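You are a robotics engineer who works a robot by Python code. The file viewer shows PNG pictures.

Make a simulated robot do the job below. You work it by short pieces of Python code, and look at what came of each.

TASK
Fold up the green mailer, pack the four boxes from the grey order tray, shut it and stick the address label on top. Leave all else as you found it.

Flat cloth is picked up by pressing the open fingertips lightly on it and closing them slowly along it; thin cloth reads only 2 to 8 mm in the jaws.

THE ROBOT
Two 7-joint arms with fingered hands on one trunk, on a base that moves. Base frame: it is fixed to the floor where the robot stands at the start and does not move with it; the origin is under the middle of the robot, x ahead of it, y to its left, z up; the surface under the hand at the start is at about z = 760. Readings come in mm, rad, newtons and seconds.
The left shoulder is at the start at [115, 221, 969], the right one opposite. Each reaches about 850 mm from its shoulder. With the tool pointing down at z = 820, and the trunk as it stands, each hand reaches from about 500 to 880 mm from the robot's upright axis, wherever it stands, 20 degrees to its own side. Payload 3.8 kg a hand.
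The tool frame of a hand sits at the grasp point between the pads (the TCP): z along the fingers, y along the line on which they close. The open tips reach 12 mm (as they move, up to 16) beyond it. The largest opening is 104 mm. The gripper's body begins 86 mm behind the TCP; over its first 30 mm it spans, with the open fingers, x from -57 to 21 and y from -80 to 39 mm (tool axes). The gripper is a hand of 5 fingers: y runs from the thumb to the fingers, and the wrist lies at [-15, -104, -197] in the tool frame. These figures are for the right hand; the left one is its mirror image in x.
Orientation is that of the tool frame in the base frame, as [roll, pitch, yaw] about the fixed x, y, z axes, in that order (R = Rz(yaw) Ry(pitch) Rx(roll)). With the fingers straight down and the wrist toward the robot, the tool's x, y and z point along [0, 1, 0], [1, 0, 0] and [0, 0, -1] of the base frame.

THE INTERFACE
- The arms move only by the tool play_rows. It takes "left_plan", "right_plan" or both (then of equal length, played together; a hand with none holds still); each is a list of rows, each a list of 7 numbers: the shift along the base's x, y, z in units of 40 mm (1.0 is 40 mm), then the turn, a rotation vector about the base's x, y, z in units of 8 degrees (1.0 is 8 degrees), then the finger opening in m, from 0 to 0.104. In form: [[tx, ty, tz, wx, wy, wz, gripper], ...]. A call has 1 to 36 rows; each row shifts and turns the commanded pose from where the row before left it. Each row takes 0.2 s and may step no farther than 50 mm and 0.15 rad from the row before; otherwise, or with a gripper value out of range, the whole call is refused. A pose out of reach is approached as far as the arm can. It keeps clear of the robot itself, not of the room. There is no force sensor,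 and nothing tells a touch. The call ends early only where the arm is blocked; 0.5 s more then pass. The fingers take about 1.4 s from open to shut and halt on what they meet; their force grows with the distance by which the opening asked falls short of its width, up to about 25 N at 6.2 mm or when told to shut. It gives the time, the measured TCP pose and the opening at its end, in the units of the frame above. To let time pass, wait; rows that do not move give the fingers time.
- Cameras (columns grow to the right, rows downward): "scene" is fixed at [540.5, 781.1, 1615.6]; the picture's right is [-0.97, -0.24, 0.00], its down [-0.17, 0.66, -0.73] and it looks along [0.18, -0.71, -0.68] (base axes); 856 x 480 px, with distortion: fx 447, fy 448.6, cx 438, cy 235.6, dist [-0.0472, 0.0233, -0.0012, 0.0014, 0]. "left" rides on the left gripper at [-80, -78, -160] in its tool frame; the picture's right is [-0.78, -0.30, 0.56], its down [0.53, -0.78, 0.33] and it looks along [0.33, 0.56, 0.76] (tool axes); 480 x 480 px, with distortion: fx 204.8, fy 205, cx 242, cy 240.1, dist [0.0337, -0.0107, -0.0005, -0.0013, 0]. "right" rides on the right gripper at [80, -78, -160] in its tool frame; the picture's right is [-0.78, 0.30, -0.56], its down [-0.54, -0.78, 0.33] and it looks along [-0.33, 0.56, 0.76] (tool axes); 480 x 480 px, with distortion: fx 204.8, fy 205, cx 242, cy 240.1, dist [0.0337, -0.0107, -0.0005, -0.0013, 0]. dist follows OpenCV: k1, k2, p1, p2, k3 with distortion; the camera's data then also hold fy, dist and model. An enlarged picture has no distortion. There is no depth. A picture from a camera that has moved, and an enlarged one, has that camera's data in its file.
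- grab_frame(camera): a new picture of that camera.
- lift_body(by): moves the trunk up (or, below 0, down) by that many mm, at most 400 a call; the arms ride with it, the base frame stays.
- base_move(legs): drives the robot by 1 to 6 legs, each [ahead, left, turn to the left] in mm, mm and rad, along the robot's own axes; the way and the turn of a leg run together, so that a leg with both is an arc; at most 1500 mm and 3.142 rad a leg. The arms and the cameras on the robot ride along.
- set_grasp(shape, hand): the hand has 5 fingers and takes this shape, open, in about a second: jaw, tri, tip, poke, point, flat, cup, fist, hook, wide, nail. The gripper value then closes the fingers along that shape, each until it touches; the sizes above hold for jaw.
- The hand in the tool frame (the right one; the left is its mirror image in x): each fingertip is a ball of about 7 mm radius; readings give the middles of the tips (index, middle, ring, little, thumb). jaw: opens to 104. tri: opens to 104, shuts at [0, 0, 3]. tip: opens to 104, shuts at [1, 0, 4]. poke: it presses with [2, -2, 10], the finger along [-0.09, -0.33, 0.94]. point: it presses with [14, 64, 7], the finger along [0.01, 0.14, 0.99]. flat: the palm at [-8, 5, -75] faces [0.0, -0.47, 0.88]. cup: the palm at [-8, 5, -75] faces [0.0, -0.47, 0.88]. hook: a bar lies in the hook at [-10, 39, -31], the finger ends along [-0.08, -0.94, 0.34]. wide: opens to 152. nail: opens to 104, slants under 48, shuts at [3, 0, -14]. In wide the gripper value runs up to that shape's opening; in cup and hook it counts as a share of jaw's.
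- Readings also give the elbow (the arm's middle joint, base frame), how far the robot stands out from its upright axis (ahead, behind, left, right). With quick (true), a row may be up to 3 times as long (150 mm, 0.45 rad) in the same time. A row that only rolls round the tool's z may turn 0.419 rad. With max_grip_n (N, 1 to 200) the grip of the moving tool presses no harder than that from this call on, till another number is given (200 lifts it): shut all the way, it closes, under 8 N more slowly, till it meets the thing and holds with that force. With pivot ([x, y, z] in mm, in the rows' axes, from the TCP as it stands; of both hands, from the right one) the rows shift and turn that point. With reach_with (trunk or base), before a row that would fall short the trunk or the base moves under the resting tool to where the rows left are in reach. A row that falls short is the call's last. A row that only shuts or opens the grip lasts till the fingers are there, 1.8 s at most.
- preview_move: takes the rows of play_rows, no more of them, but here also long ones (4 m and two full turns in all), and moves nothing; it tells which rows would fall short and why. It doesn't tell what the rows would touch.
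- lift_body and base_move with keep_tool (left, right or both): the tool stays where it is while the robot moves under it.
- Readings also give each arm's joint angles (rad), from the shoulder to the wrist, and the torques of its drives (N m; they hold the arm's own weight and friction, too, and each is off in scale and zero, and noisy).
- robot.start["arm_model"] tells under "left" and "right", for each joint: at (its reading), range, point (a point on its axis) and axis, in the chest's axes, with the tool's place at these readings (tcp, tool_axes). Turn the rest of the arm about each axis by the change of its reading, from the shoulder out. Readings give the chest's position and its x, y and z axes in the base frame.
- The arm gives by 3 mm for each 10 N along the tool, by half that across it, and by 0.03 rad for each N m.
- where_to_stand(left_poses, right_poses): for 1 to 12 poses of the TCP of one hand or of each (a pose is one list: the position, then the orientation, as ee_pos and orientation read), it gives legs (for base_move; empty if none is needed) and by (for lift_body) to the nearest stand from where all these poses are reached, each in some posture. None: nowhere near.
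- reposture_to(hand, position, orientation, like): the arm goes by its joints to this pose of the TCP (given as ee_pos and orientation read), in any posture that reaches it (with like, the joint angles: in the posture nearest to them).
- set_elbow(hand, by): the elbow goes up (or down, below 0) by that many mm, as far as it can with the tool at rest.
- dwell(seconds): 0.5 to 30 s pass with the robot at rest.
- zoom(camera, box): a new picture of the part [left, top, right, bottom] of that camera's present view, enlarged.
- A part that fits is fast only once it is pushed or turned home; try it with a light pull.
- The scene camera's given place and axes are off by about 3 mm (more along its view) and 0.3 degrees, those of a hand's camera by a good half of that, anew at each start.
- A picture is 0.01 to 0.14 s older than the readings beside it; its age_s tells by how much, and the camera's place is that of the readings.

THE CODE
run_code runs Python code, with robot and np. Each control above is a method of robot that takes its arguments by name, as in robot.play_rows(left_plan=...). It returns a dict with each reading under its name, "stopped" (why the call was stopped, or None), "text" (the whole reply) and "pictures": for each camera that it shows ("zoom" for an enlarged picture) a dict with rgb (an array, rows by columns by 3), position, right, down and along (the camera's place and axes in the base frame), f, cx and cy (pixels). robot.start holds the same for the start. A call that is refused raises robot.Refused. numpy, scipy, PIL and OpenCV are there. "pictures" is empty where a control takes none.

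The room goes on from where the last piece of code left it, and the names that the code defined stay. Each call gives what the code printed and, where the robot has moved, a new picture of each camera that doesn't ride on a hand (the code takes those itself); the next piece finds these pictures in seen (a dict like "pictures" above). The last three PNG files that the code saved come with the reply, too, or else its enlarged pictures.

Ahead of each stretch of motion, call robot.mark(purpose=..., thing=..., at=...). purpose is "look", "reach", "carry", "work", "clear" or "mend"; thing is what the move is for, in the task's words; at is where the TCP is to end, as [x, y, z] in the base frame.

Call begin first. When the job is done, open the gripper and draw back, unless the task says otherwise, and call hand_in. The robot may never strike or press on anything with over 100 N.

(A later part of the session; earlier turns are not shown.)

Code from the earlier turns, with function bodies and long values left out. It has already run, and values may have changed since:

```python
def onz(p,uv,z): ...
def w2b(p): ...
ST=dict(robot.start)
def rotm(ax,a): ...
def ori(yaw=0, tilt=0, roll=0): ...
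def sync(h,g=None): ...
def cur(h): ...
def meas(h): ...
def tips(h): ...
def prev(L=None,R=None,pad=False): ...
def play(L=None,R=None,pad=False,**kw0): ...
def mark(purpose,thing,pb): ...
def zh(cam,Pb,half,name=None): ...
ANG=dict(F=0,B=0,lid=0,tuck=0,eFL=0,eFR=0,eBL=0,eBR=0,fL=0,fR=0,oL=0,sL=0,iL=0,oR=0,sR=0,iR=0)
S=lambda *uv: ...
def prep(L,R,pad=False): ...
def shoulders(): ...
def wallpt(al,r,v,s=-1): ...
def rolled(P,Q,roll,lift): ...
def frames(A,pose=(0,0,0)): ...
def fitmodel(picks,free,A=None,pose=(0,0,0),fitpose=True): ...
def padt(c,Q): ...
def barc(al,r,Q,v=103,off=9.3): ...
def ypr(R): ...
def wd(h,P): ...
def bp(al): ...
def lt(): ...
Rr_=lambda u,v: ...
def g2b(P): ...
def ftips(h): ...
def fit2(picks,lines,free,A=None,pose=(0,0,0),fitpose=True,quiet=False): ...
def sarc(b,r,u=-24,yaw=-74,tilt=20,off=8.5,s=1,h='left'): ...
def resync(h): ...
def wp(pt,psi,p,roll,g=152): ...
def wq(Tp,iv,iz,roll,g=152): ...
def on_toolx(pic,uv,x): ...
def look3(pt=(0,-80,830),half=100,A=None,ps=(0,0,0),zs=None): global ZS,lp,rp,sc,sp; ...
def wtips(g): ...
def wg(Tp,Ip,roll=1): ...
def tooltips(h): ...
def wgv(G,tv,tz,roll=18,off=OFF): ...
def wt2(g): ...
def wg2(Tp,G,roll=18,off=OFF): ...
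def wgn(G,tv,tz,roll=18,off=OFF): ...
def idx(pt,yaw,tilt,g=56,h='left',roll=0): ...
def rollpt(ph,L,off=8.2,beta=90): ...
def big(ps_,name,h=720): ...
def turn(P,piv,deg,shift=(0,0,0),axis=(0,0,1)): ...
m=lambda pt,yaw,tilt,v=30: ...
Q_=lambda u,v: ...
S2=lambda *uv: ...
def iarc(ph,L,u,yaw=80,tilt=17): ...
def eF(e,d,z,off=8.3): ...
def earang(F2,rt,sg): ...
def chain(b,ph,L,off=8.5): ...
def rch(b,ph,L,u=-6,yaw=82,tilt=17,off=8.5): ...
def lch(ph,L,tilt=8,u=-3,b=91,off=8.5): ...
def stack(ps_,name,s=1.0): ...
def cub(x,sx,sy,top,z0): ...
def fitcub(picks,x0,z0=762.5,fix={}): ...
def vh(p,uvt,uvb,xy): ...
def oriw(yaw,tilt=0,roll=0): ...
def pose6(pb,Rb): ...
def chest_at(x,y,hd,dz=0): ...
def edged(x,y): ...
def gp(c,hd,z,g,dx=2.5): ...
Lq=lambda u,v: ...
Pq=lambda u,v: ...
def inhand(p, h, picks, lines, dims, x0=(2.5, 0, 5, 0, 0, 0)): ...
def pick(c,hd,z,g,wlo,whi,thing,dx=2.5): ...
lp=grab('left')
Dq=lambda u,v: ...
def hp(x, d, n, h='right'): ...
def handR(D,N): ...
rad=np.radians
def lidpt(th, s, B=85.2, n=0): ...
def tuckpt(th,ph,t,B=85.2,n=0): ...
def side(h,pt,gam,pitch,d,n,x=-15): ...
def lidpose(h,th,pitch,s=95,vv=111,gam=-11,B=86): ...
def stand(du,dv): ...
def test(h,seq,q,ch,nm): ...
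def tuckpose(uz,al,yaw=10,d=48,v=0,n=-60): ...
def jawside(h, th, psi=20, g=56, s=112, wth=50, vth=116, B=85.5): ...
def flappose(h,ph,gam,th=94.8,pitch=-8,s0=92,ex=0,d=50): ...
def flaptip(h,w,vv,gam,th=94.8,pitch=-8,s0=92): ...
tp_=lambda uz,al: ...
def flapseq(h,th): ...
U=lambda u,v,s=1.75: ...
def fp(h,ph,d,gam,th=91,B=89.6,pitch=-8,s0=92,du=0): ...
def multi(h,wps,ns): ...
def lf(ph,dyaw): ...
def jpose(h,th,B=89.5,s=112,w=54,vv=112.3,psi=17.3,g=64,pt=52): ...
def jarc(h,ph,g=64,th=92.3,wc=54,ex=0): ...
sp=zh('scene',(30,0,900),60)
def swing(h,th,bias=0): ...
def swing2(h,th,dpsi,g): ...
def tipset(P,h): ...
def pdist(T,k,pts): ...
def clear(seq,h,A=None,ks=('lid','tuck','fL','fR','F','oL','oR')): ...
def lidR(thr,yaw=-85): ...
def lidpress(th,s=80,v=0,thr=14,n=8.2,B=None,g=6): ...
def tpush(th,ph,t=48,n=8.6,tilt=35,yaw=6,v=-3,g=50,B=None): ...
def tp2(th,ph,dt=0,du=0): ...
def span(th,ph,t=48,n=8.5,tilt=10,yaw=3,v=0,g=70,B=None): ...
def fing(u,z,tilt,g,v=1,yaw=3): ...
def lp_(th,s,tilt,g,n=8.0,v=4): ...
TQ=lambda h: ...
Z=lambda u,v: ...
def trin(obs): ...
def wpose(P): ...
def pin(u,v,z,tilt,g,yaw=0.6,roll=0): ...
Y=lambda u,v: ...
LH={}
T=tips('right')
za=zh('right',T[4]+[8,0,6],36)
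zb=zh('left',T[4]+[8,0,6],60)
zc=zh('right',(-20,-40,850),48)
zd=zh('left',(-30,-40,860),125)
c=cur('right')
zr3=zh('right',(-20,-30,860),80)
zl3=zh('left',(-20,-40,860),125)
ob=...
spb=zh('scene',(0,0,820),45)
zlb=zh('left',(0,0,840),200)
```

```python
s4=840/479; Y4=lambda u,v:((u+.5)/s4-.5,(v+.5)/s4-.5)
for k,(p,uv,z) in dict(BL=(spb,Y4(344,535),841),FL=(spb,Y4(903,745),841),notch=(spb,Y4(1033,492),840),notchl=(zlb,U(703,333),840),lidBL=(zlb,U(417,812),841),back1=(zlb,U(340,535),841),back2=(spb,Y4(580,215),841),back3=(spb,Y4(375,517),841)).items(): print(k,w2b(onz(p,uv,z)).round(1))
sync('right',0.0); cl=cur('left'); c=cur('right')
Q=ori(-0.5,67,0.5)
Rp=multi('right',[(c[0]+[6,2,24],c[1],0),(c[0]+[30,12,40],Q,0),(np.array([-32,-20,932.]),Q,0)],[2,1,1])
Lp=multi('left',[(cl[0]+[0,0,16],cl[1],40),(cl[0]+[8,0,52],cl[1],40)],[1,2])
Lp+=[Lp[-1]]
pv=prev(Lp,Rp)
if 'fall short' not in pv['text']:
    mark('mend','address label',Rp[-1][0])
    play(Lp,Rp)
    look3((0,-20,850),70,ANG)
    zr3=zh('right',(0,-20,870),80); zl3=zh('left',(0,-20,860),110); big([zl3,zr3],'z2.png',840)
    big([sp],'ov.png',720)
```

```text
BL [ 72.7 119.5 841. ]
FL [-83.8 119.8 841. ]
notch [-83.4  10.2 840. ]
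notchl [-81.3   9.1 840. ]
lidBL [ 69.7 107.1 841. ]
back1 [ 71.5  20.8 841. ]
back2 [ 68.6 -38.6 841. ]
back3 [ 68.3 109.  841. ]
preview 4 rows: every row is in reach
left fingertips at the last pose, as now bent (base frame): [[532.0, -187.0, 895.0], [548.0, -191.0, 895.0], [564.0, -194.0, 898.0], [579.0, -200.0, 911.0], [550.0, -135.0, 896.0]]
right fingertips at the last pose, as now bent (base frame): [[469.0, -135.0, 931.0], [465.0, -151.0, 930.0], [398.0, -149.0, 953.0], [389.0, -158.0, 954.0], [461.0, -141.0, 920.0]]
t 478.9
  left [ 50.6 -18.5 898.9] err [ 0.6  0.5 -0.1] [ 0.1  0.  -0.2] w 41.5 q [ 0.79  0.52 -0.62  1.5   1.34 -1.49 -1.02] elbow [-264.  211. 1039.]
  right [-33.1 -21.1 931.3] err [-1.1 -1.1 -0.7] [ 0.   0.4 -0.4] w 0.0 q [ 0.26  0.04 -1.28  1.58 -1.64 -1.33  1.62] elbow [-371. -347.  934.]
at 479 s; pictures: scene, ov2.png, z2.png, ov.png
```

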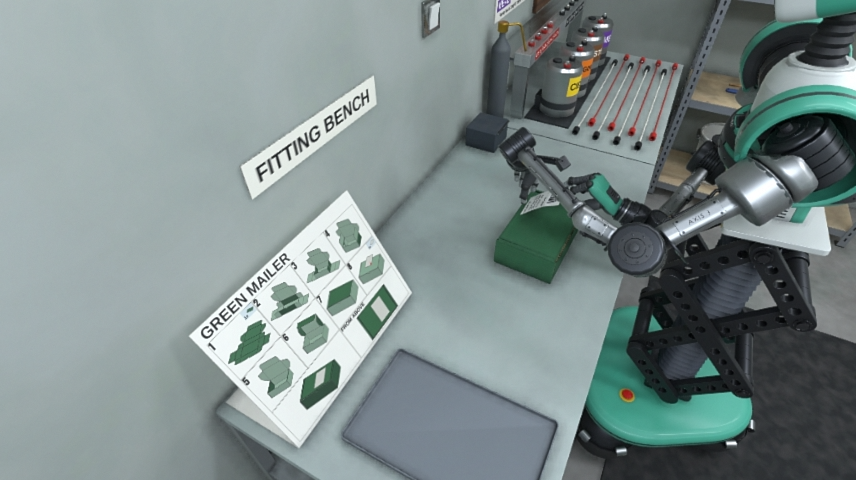

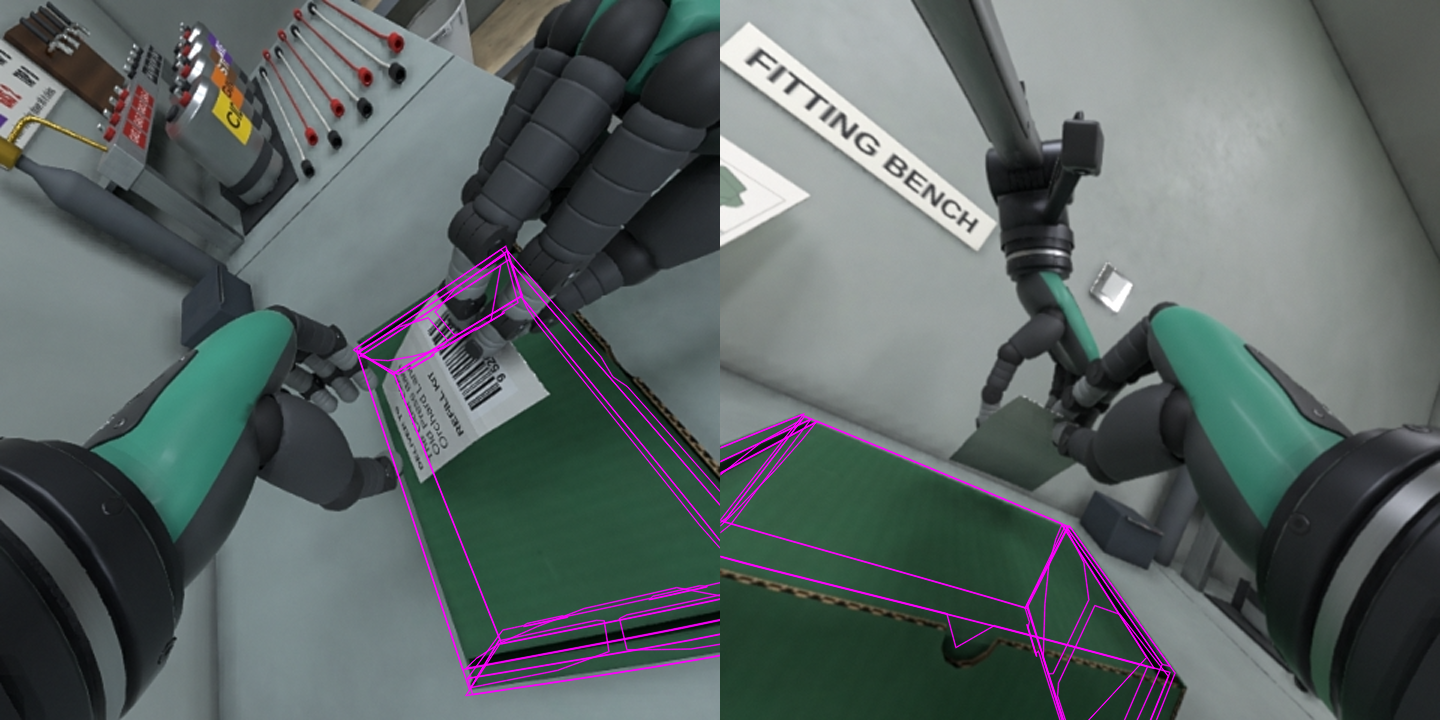

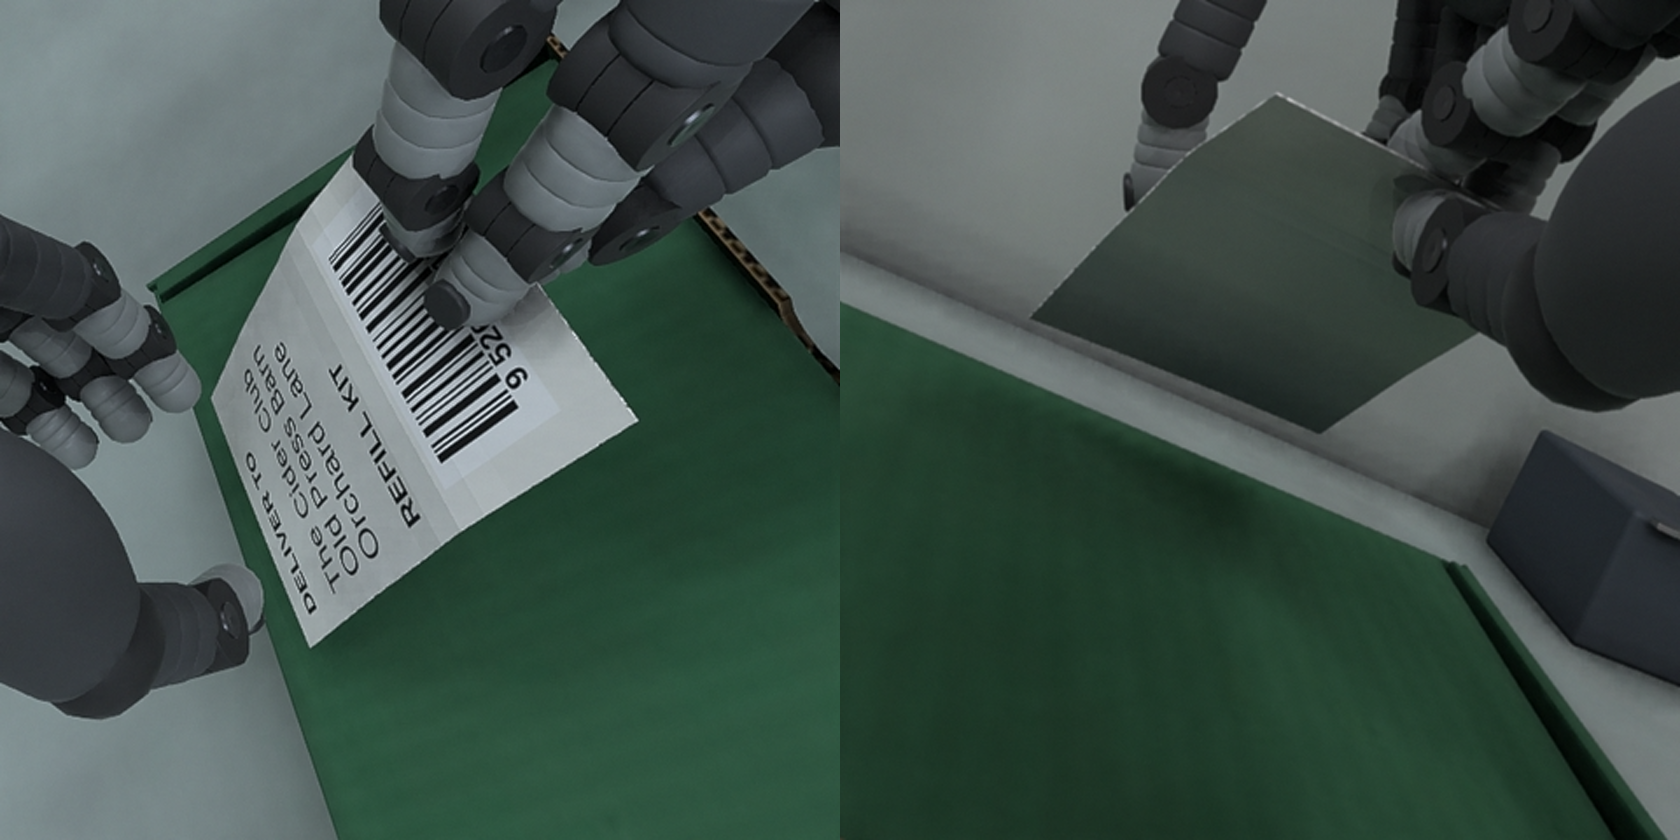

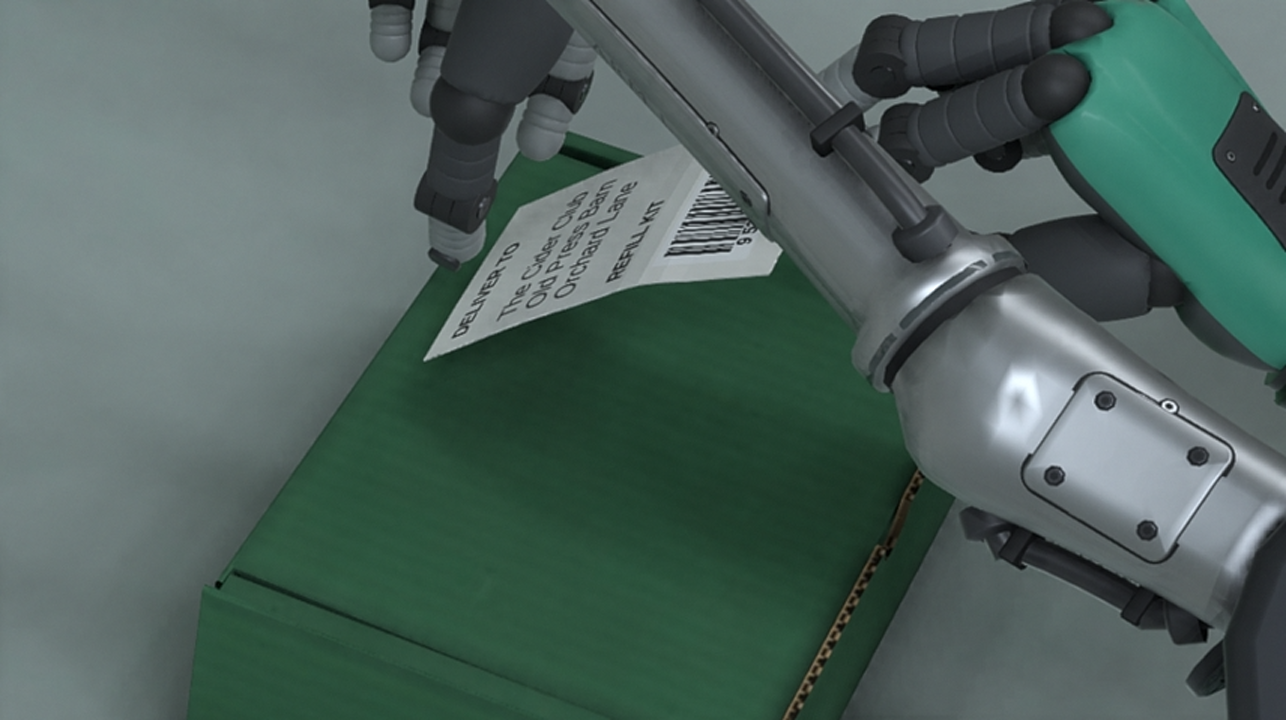

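```python
ob={'farL':[(sp,Y(423,361)),(zl3,U(310,648)),(zr3,U(1030-840,317))],
'farR':[(sp,Y(520,207)),(zl3,U(211,400)),(zr3,U(1320-840,433))],
'nearL':[(sp,Y(768,275)),(zl3,U(638,421)),(zr3,U(1277-840,93))],
'boxBR':[(zl3,U(148,286)),(zr3,U(1466-840,567))]}
for k,o in ob.items():
    X,r=trin(o); LH[k]=w2b(X); print(k,w2b(X).round(1),r)
T=tips('right'); mid=(T[0]+T[1])/4+T[4]/2; print(mid.round(1),meas('right')[0].round(1))
```

```text
farL [ 52.   19.  857.6] [1.2, 1.3, 0.8]
farR [ 52.6 -56.4 860.8] [1.2, 1.3, 0.5]
nearL [-37.8  20.1 925.8] [0.4, 0.8, 0.7]
boxBR [  70.9 -124.4  840.2] [0.7, 0.7]
[-32.7 -20.6 924.3] [-33.1 -21.1 931.3]
at 479 s; pictures: none, as the robot has not moved
```

```python
sync('right',0.0); c=cur('right'); Q=rotm([1,0,0],rad(2))@c[1]
Rp=multi('right',[(np.array([-34.5,-25,912.]),Q,0),(np.array([-42,-24.5,895.]),Q,0),(np.array([-48.5,-24,878.]),Q,0)],[2,1,2])
Rp+=[Rp[-1]]*4
Lp=multi('left',[(np.array([44,-20,892.]),ori(-88,0),40),(np.array([32,-21,872.]),ori(-88,0),40),(np.array([29,-21,856.]),ori(-88,0),40),(np.array([29,-21,846.]),ori(-88,0),40)],[3,2,2,2])
pv=prev(Lp,Rp); tl0=TQ('left')
if 'fall short' not in pv['text']:
    mark('work','address label',Lp[-1][0])
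    play(Lp,Rp)
    print(tips('left').round(1)); print(tl0,TQ('left')); print(tips('right').round(1))
    look3((0,-20,850),70,ANG)
    zr3=zh('right',(0,-20,850),80); zl3=zh('left',(0,-20,850),110); big([zl3,zr3],'z2.png',840)
    big([sp],'ov.png',720)
```

```text
preview 9 rows: every row is in reach
left fingertips at the last pose, as now bent (base frame): [[511.0, -183.0, 842.0], [528.0, -188.0, 842.0], [543.0, -191.0, 845.0], [558.0, -196.0, 858.0], [530.0, -131.0, 843.0]]
right fingertips at the last pose, as now bent (base frame): [[453.0, -133.0, 877.0], [449.0, -149.0, 877.0], [382.0, -148.0, 899.0], [373.0, -158.0, 899.0], [447.0, -138.0, 866.0]]
t 481.2
  left [ 29.6 -18.9 852.1] err [0.6 2.1 6.1] [-0.1 -0.2 -0.1] w 42.1 q [ 0.68  0.54 -0.63  1.52  1.31 -1.4  -1.07] elbow [-289.  217. 1020.]
  right [-49.1 -23.3 877.7] err [-0.6  0.7 -0.3] [-0.2 -0.  -0.1] w 0.0 q [ 0.24  0.03 -1.31  1.42 -1.7  -1.39  1.8 ] elbow [-382. -342.  937.]
[[ 25.3 -45.4 848.5]
 [ 41.7 -46.4 849.5]
 [ 57.5 -44.9 851.2]
 [ 72.8 -46.8 863.9]
 [ 27.2   8.3 849.4]]
[15.27  1.72  5.98  4.59  0.7   0.34  0.08] [ 7.48  4.81  2.48  1.03 -1.23 -0.15 -0.08]
[[ -46.8  -15.8  876.6]
 [ -46.5  -31.2  876.7]
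 [-111.   -48.5  898.9]
 [-118.   -59.7  898.3]
 [ -52.   -22.3  865.3]]
at 481 s; pictures: scene, ov2.png, z2.png, ov.png
```

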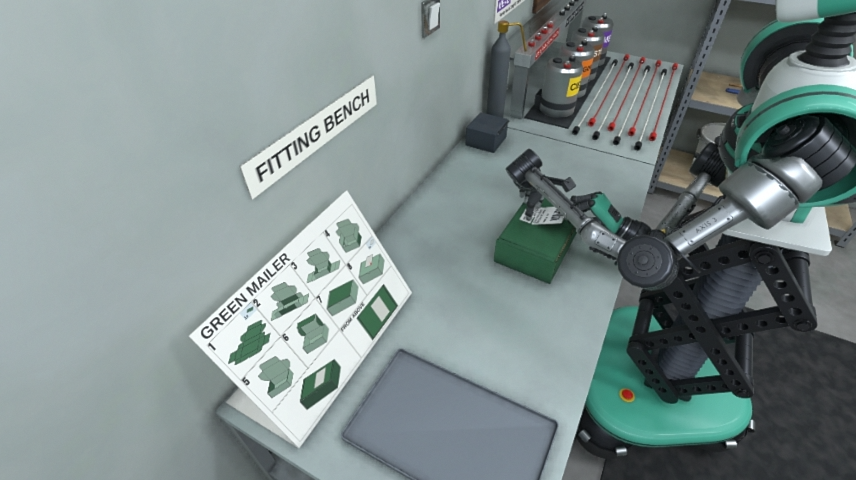

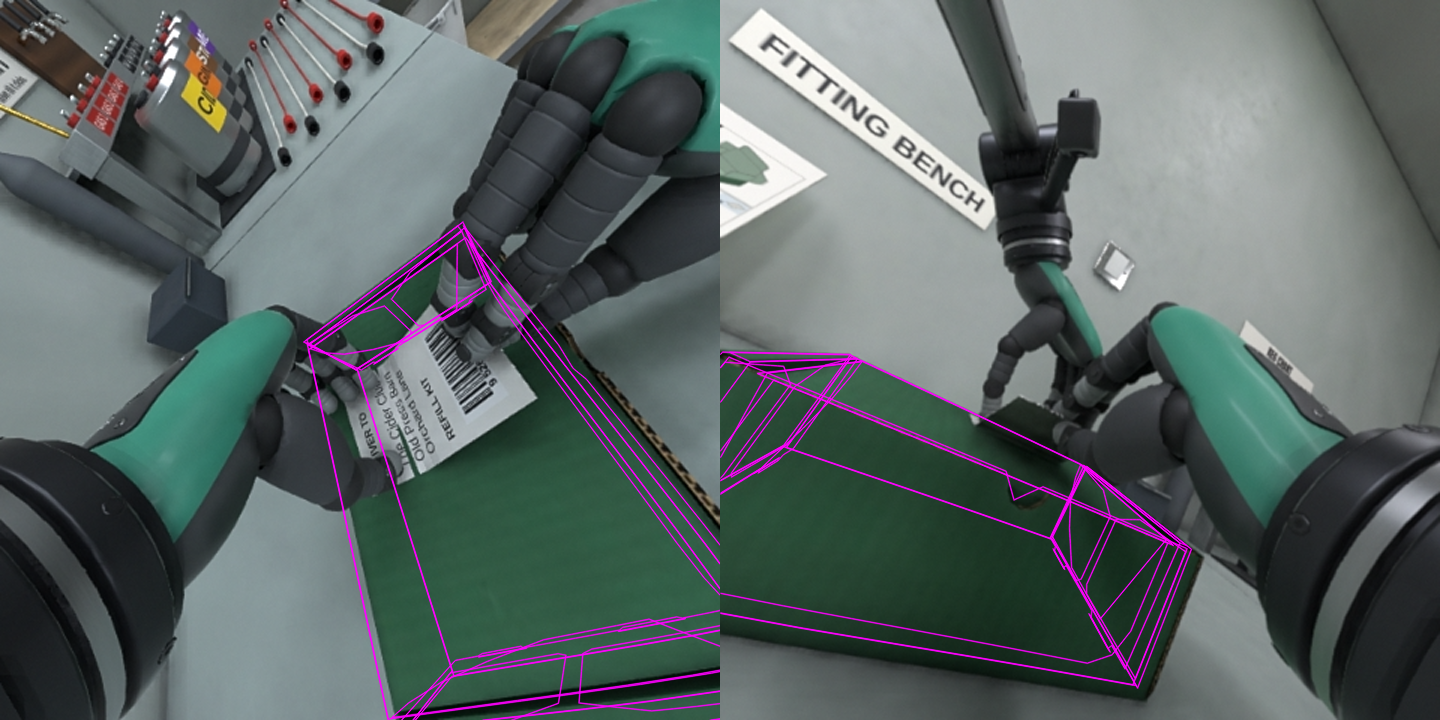

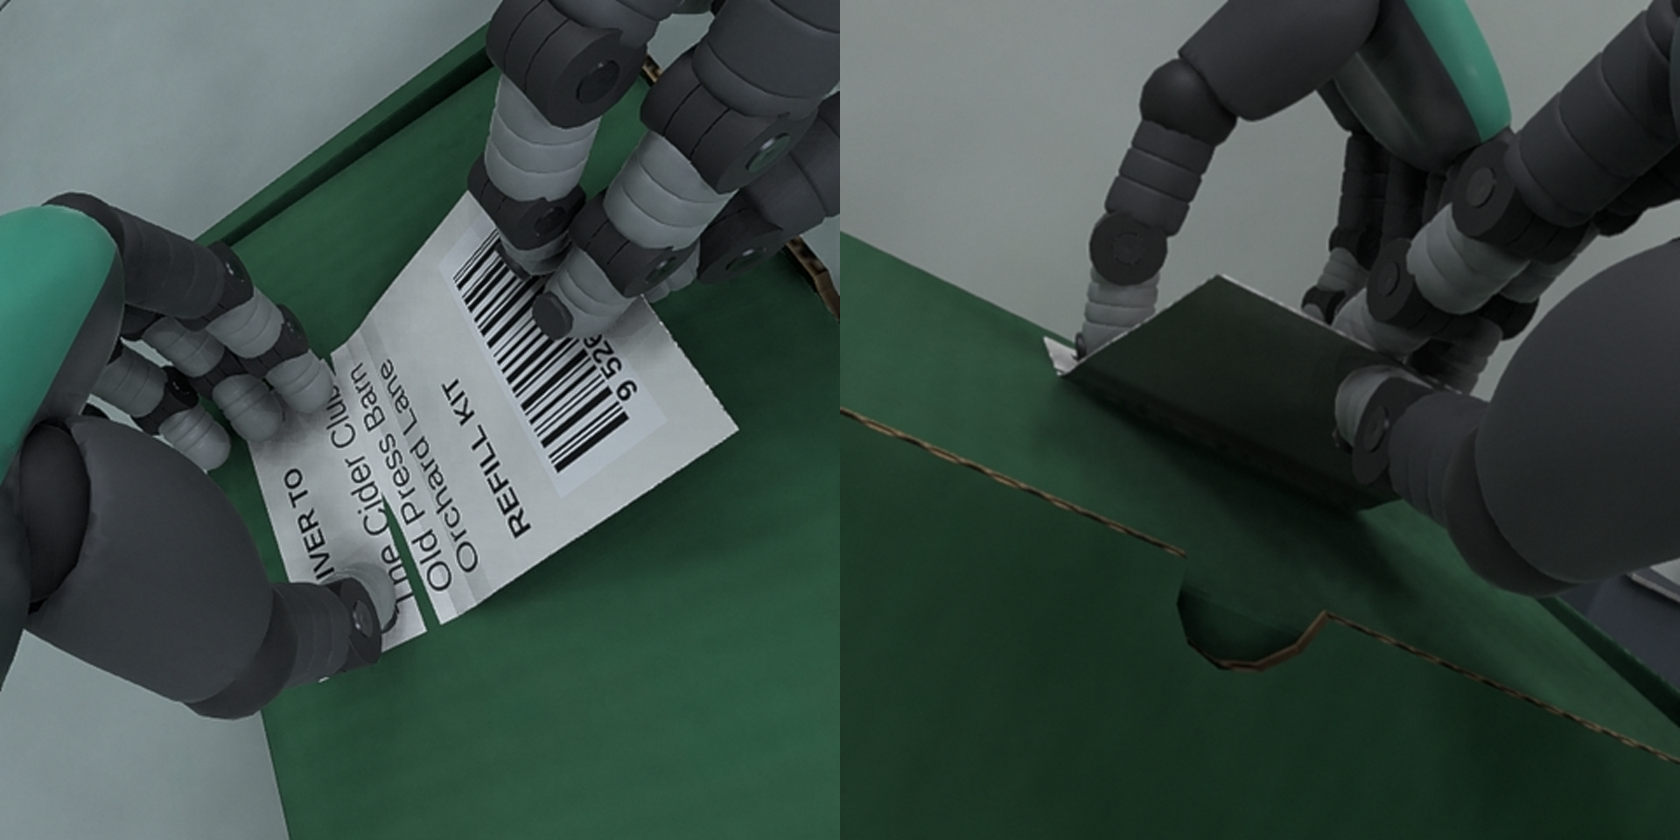

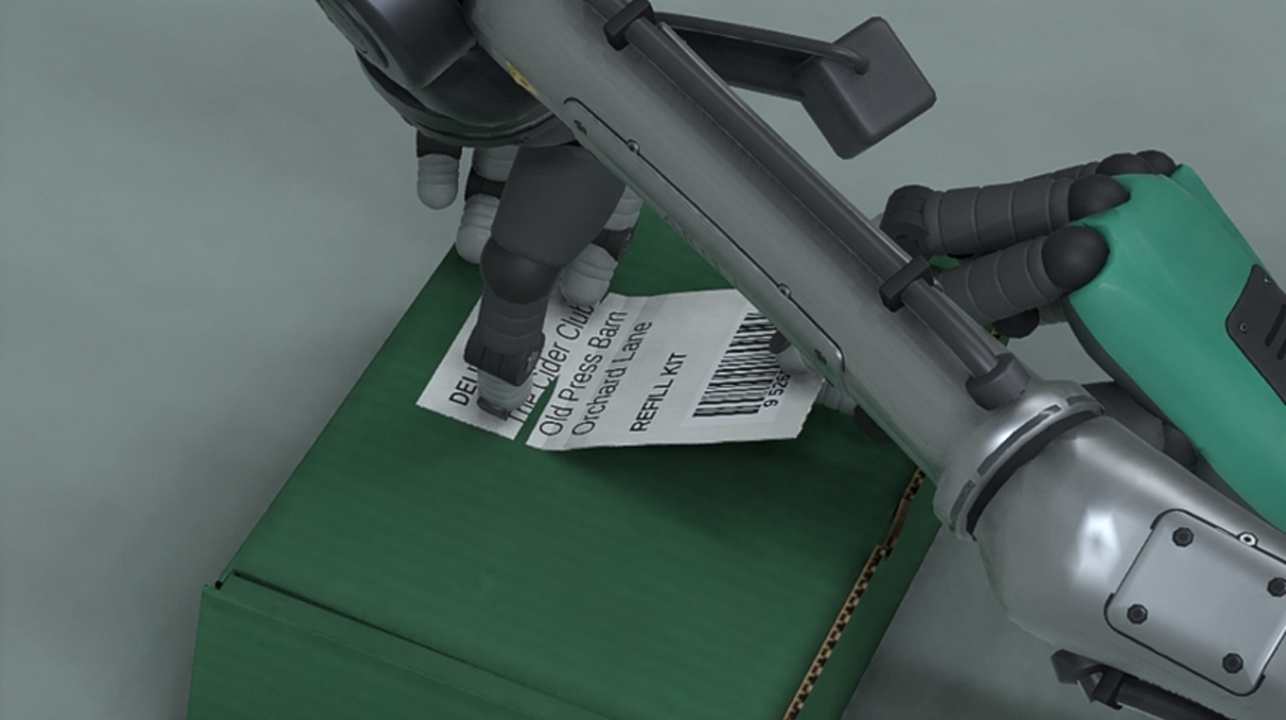

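```python
c=cur('right')
mark('clear','address label',c[0])
play(None,[(c[0],c[1],14)],max_grip_n=200)
print(ST['right_fingertips']); print(tips('right').round(1))
look3((0,-20,850),70,ANG)
zr3=zh('right',(-30,-20,855),60); zl3=zh('left',(-10,-20,850),110); big([zl3,zr3],'z2.png',840)
big([sp],'ov.png',720)
```

```text
t 483.4
  left [ 29.9 -18.8 852.6] err [0.9 2.2 6.6] [-0.2 -0.4  0.3] w 42.0 q [ 0.68  0.54 -0.63  1.52  1.31 -1.4  -1.07] elbow [-289.  217. 1020.]
  right [-48.6 -22.8 877.7] err [-0.1  1.2 -0.3] [-0.1  0.  -0.1] w 21.1 q [ 0.24  0.03 -1.31  1.42 -1.7  -1.39  1.8 ] elbow [-382. -342.  937.]
[[9.4, 13.9, 4.6], [-7.9, 13.9, 2.8], [-25.4, -7.0, -55.3], [-36.8, -9.5, -60.7], [0.1, -21.7, 3.2]]
[[ -38.7  -14.   889. ]
 [ -40.7  -31.3  889. ]
 [-102.6  -47.9  892.2]
 [-108.7  -59.2  891.6]
 [ -54.3  -21.7  856.5]]
at 485 s; pictures: scene, ov2.png, z2.png, ov.png
```

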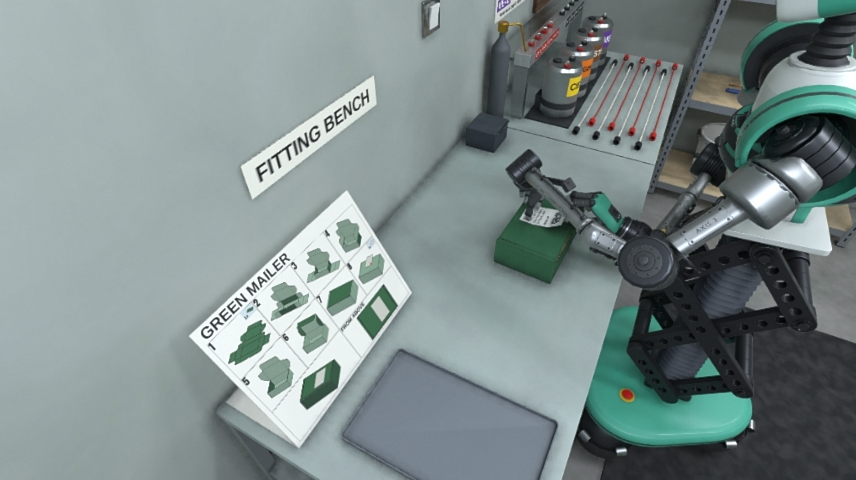

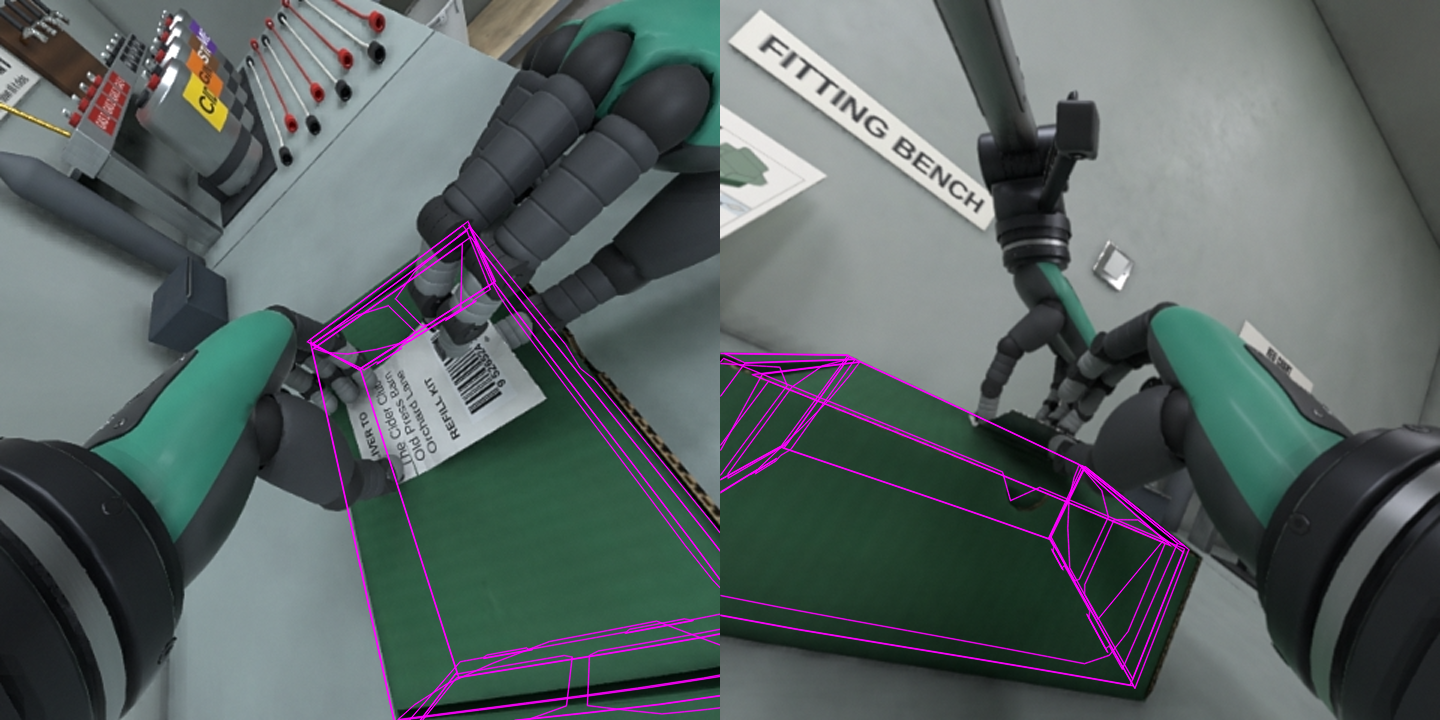

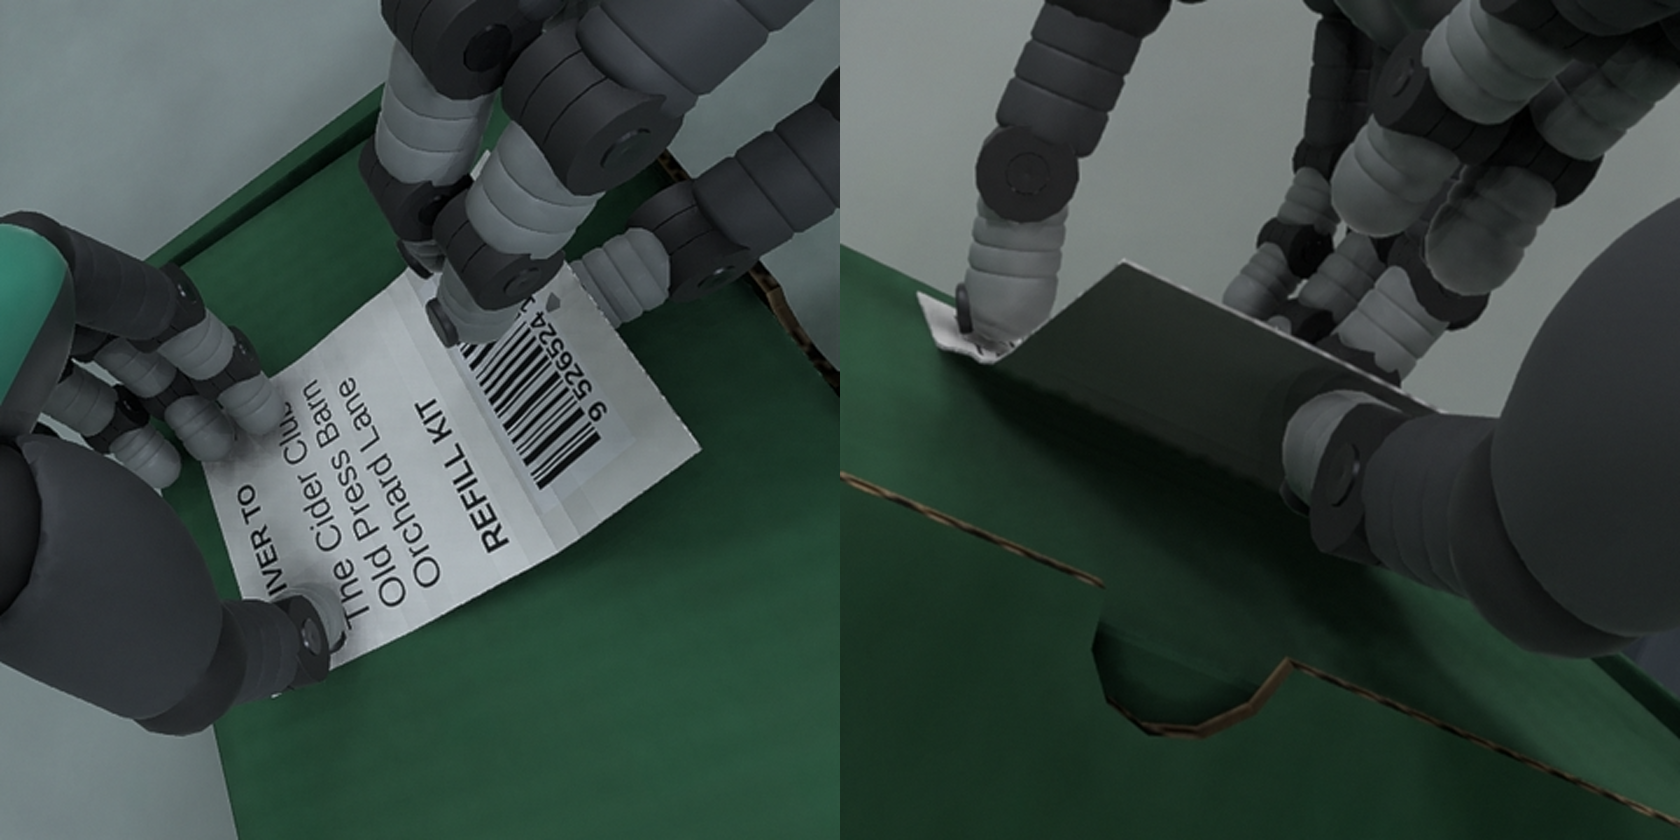

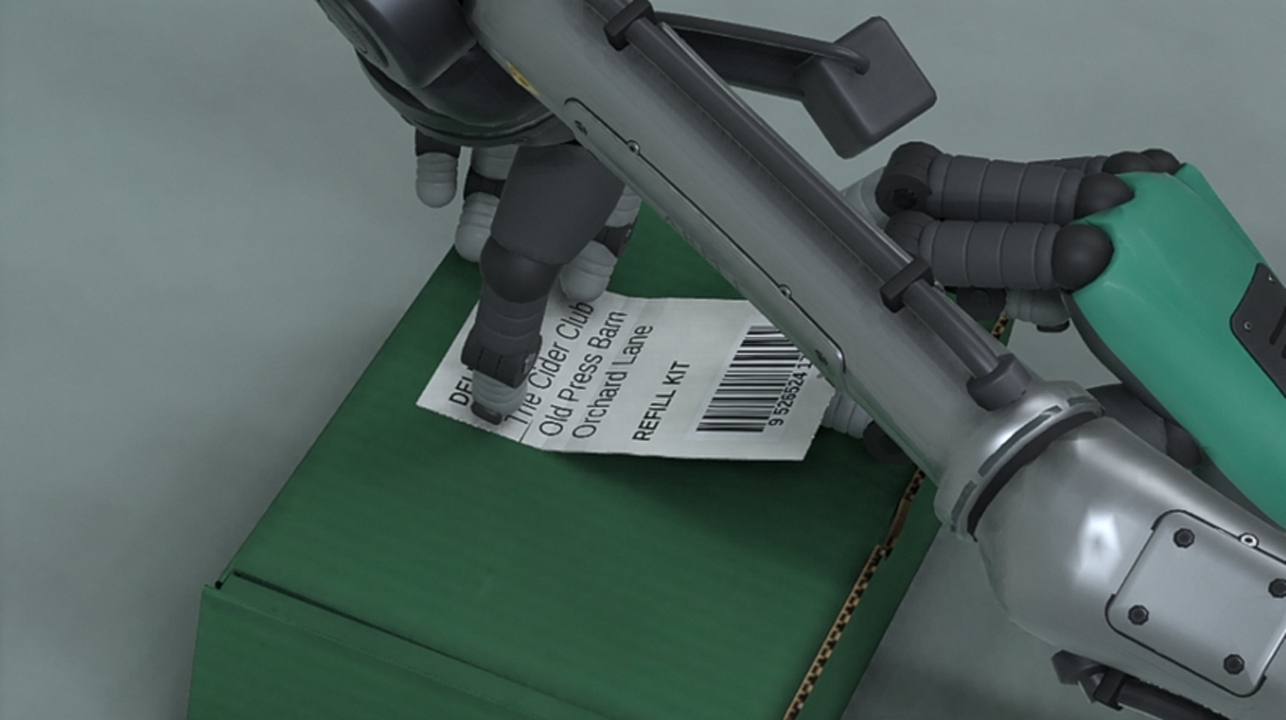

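```python
c=cur('right'); tr0=TQ('right')
Rp=multi('right',[(c[0]+[-7,0,0],c[1],14)],[3])
mark('clear','address label',Rp[-1][0])
play(None,Rp)
print(ST['right_fingertips']); print(tips('right').round(1)); print(tr0,TQ('right'))
look3((0,-20,850),70,ANG)
zr3=zh('right',(-30,-20,855),60); zl3=zh('left',(-10,-20,850),110); big([zl3,zr3],'z2.png',840)
big([sp],'ov.png',720)
```

```text
t 486.2
  left [ 29.  -18.5 852.6] err [-0.   2.5  6.6] [-0.2 -0.4  0.1] w 39.5 q [ 0.68  0.55 -0.63  1.53  1.31 -1.4  -1.07] elbow [-289.  217. 1020.]
  right [-52.3 -24.4 878.7] err [ 3.2 -0.4  0.7] [-0.2 -0.1 -0.2] w 21.1 q [ 0.23  0.03 -1.32  1.43 -1.7  -1.4   1.8 ] elbow [-380. -346.  934.]
[[9.4, 13.9, 4.6], [-7.9, 13.9, 2.8], [-25.4, -7.0, -55.3], [-36.8, -9.5, -60.7], [0.5, -23.2, 3.5]]
[[ -42.4  -15.7  890. ]
 [ -44.4  -32.9  890. ]
 [-106.4  -49.4  893.1]
 [-112.5  -60.7  892.5]
 [ -58.3  -22.9  856.1]]
[ 6.43 -4.36  1.35  7.   -0.78 -0.27  0.01] [ 4.64 -4.53  0.22  7.63 -0.98 -0.52 -0.01]
at 486 s; pictures: scene, ov2.png, z2.png, ov.png
```

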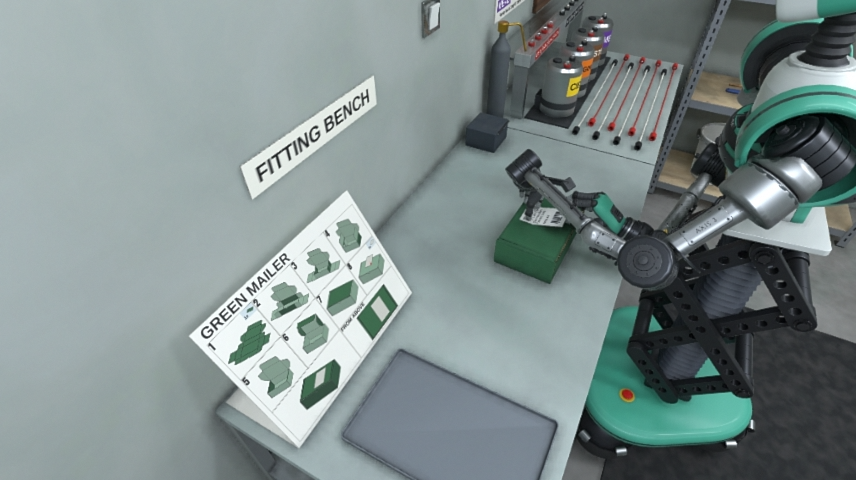

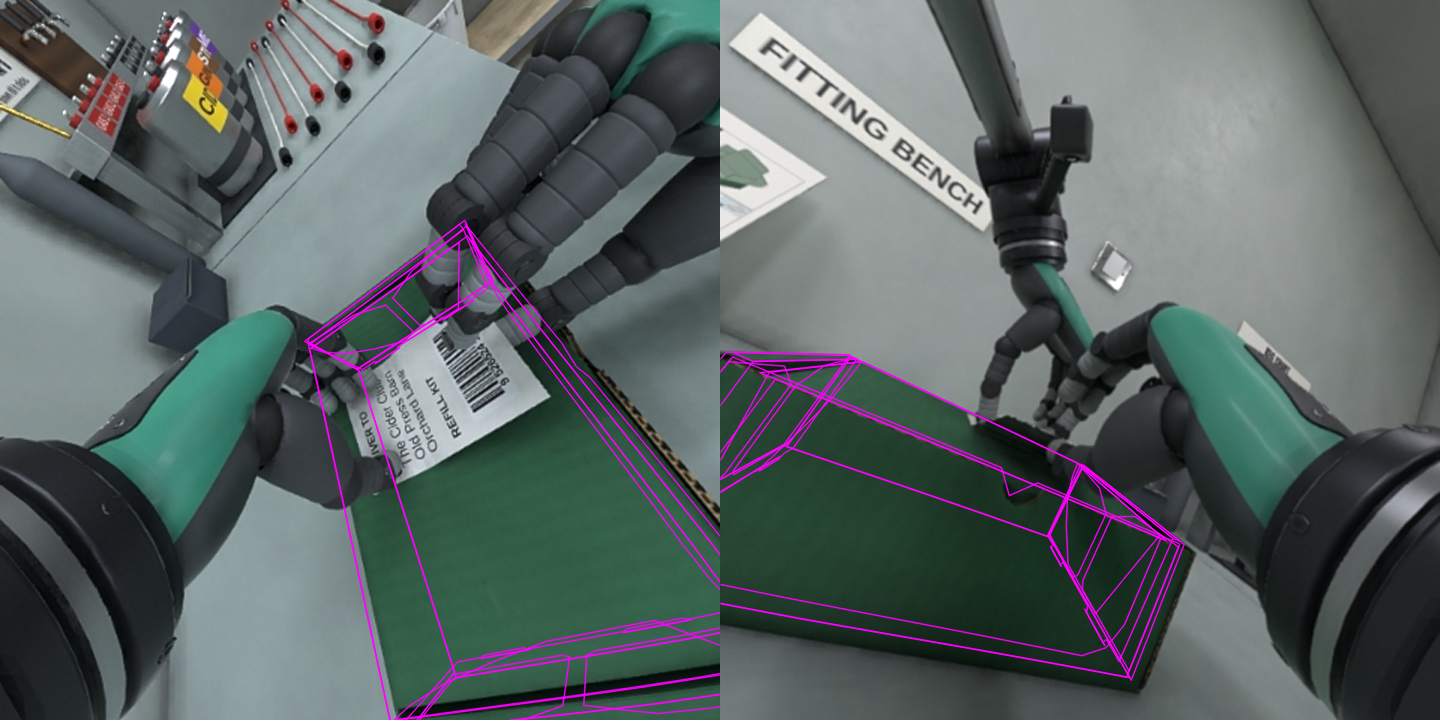

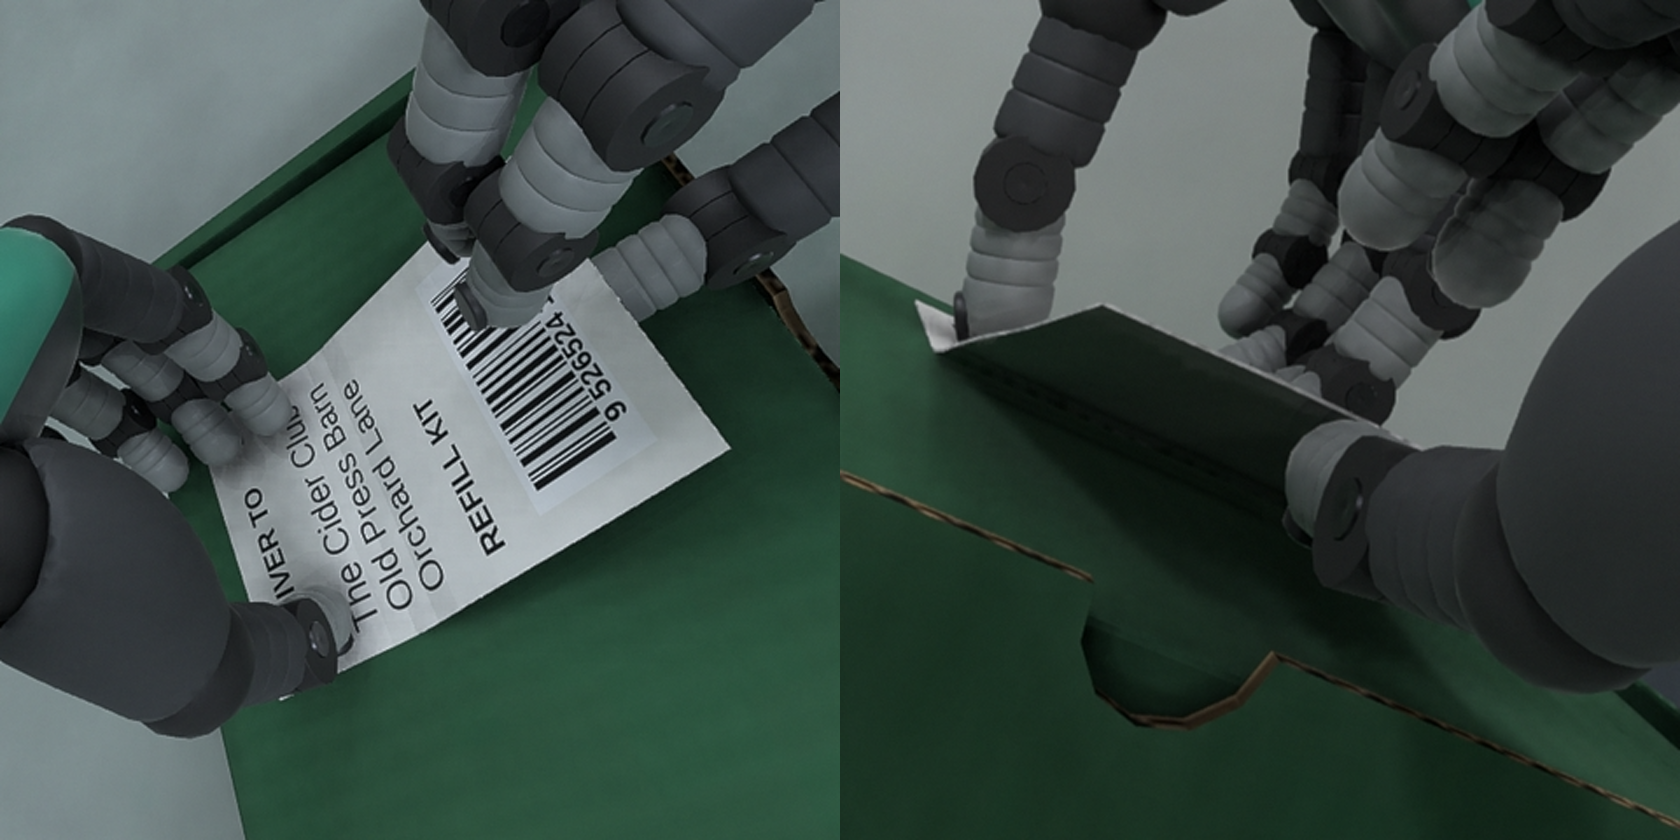

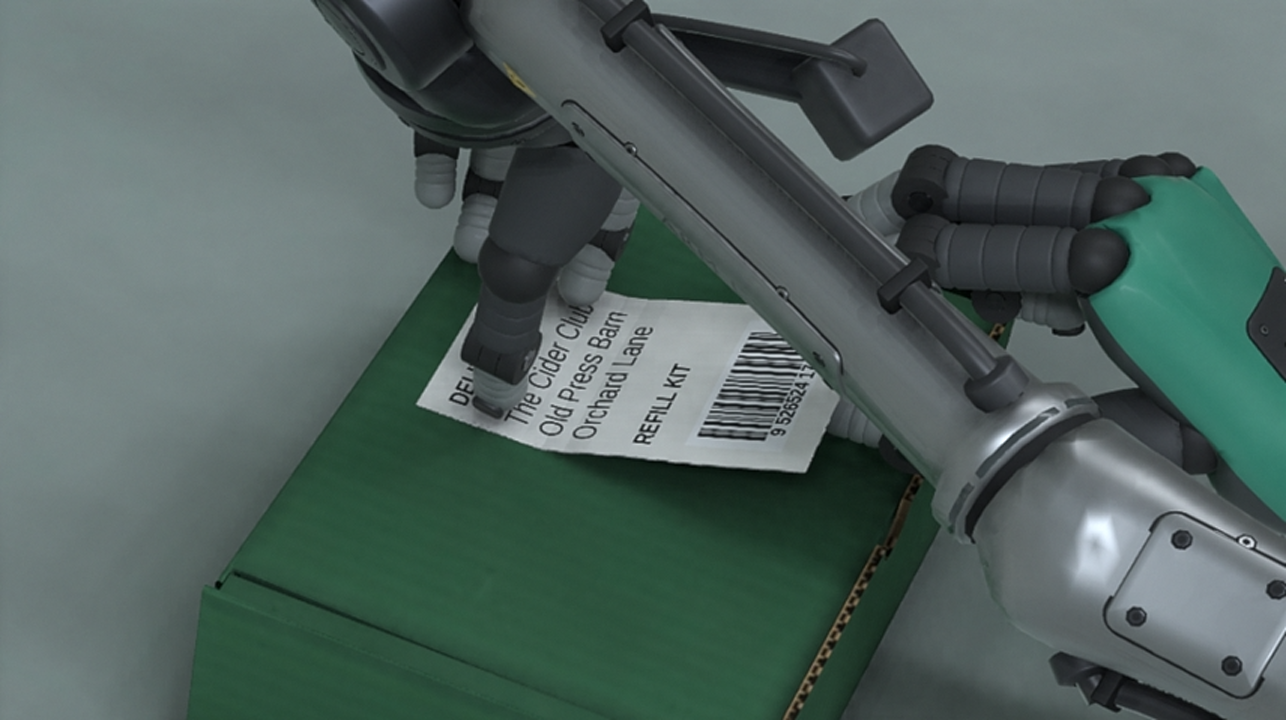

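```python
c=cur('right')
Rp=multi('right',[(c[0]+[-10,0,2],c[1],14),(c[0]+[-28,-3,6],c[1],14)],[2,2])
mark('clear','address label',Rp[-1][0])
play(None,Rp)
print(tips('right').round(1))
look3((0,-20,850),70,ANG)
zr3=zh('right',(-20,-20,845),60); zl3=zh('left',(-10,-20,845),110); big([zl3,zr3],'z2.png',840)
big([sp],'ov.png',720)
```

```text
t 487.7
  left [ 30.2 -19.8 852.3] err [1.2 1.2 6.3] [-0.4 -0.5  0.1] w 38.4 q [ 0.68  0.54 -0.63  1.53  1.31 -1.39 -1.07] elbow [-289.  217. 1020.]
  right [-84.2 -26.6 885.7] err [-0.7  0.4  1.7] [-0.2  0.  -0.2] w 14.8 q [ 0.18  0.06 -1.35  1.51 -1.73 -1.43  1.76] elbow [-397. -356.  932.]
[[ -74.3  -17.8  897. ]
 [ -76.2  -35.1  897. ]
 [-138.2  -51.6  900.2]
 [-144.3  -62.8  899.6]
 [ -86.9  -26.1  870.9]]
at 488 s; pictures: scene, ov2.png, z2.png, ov.png
```

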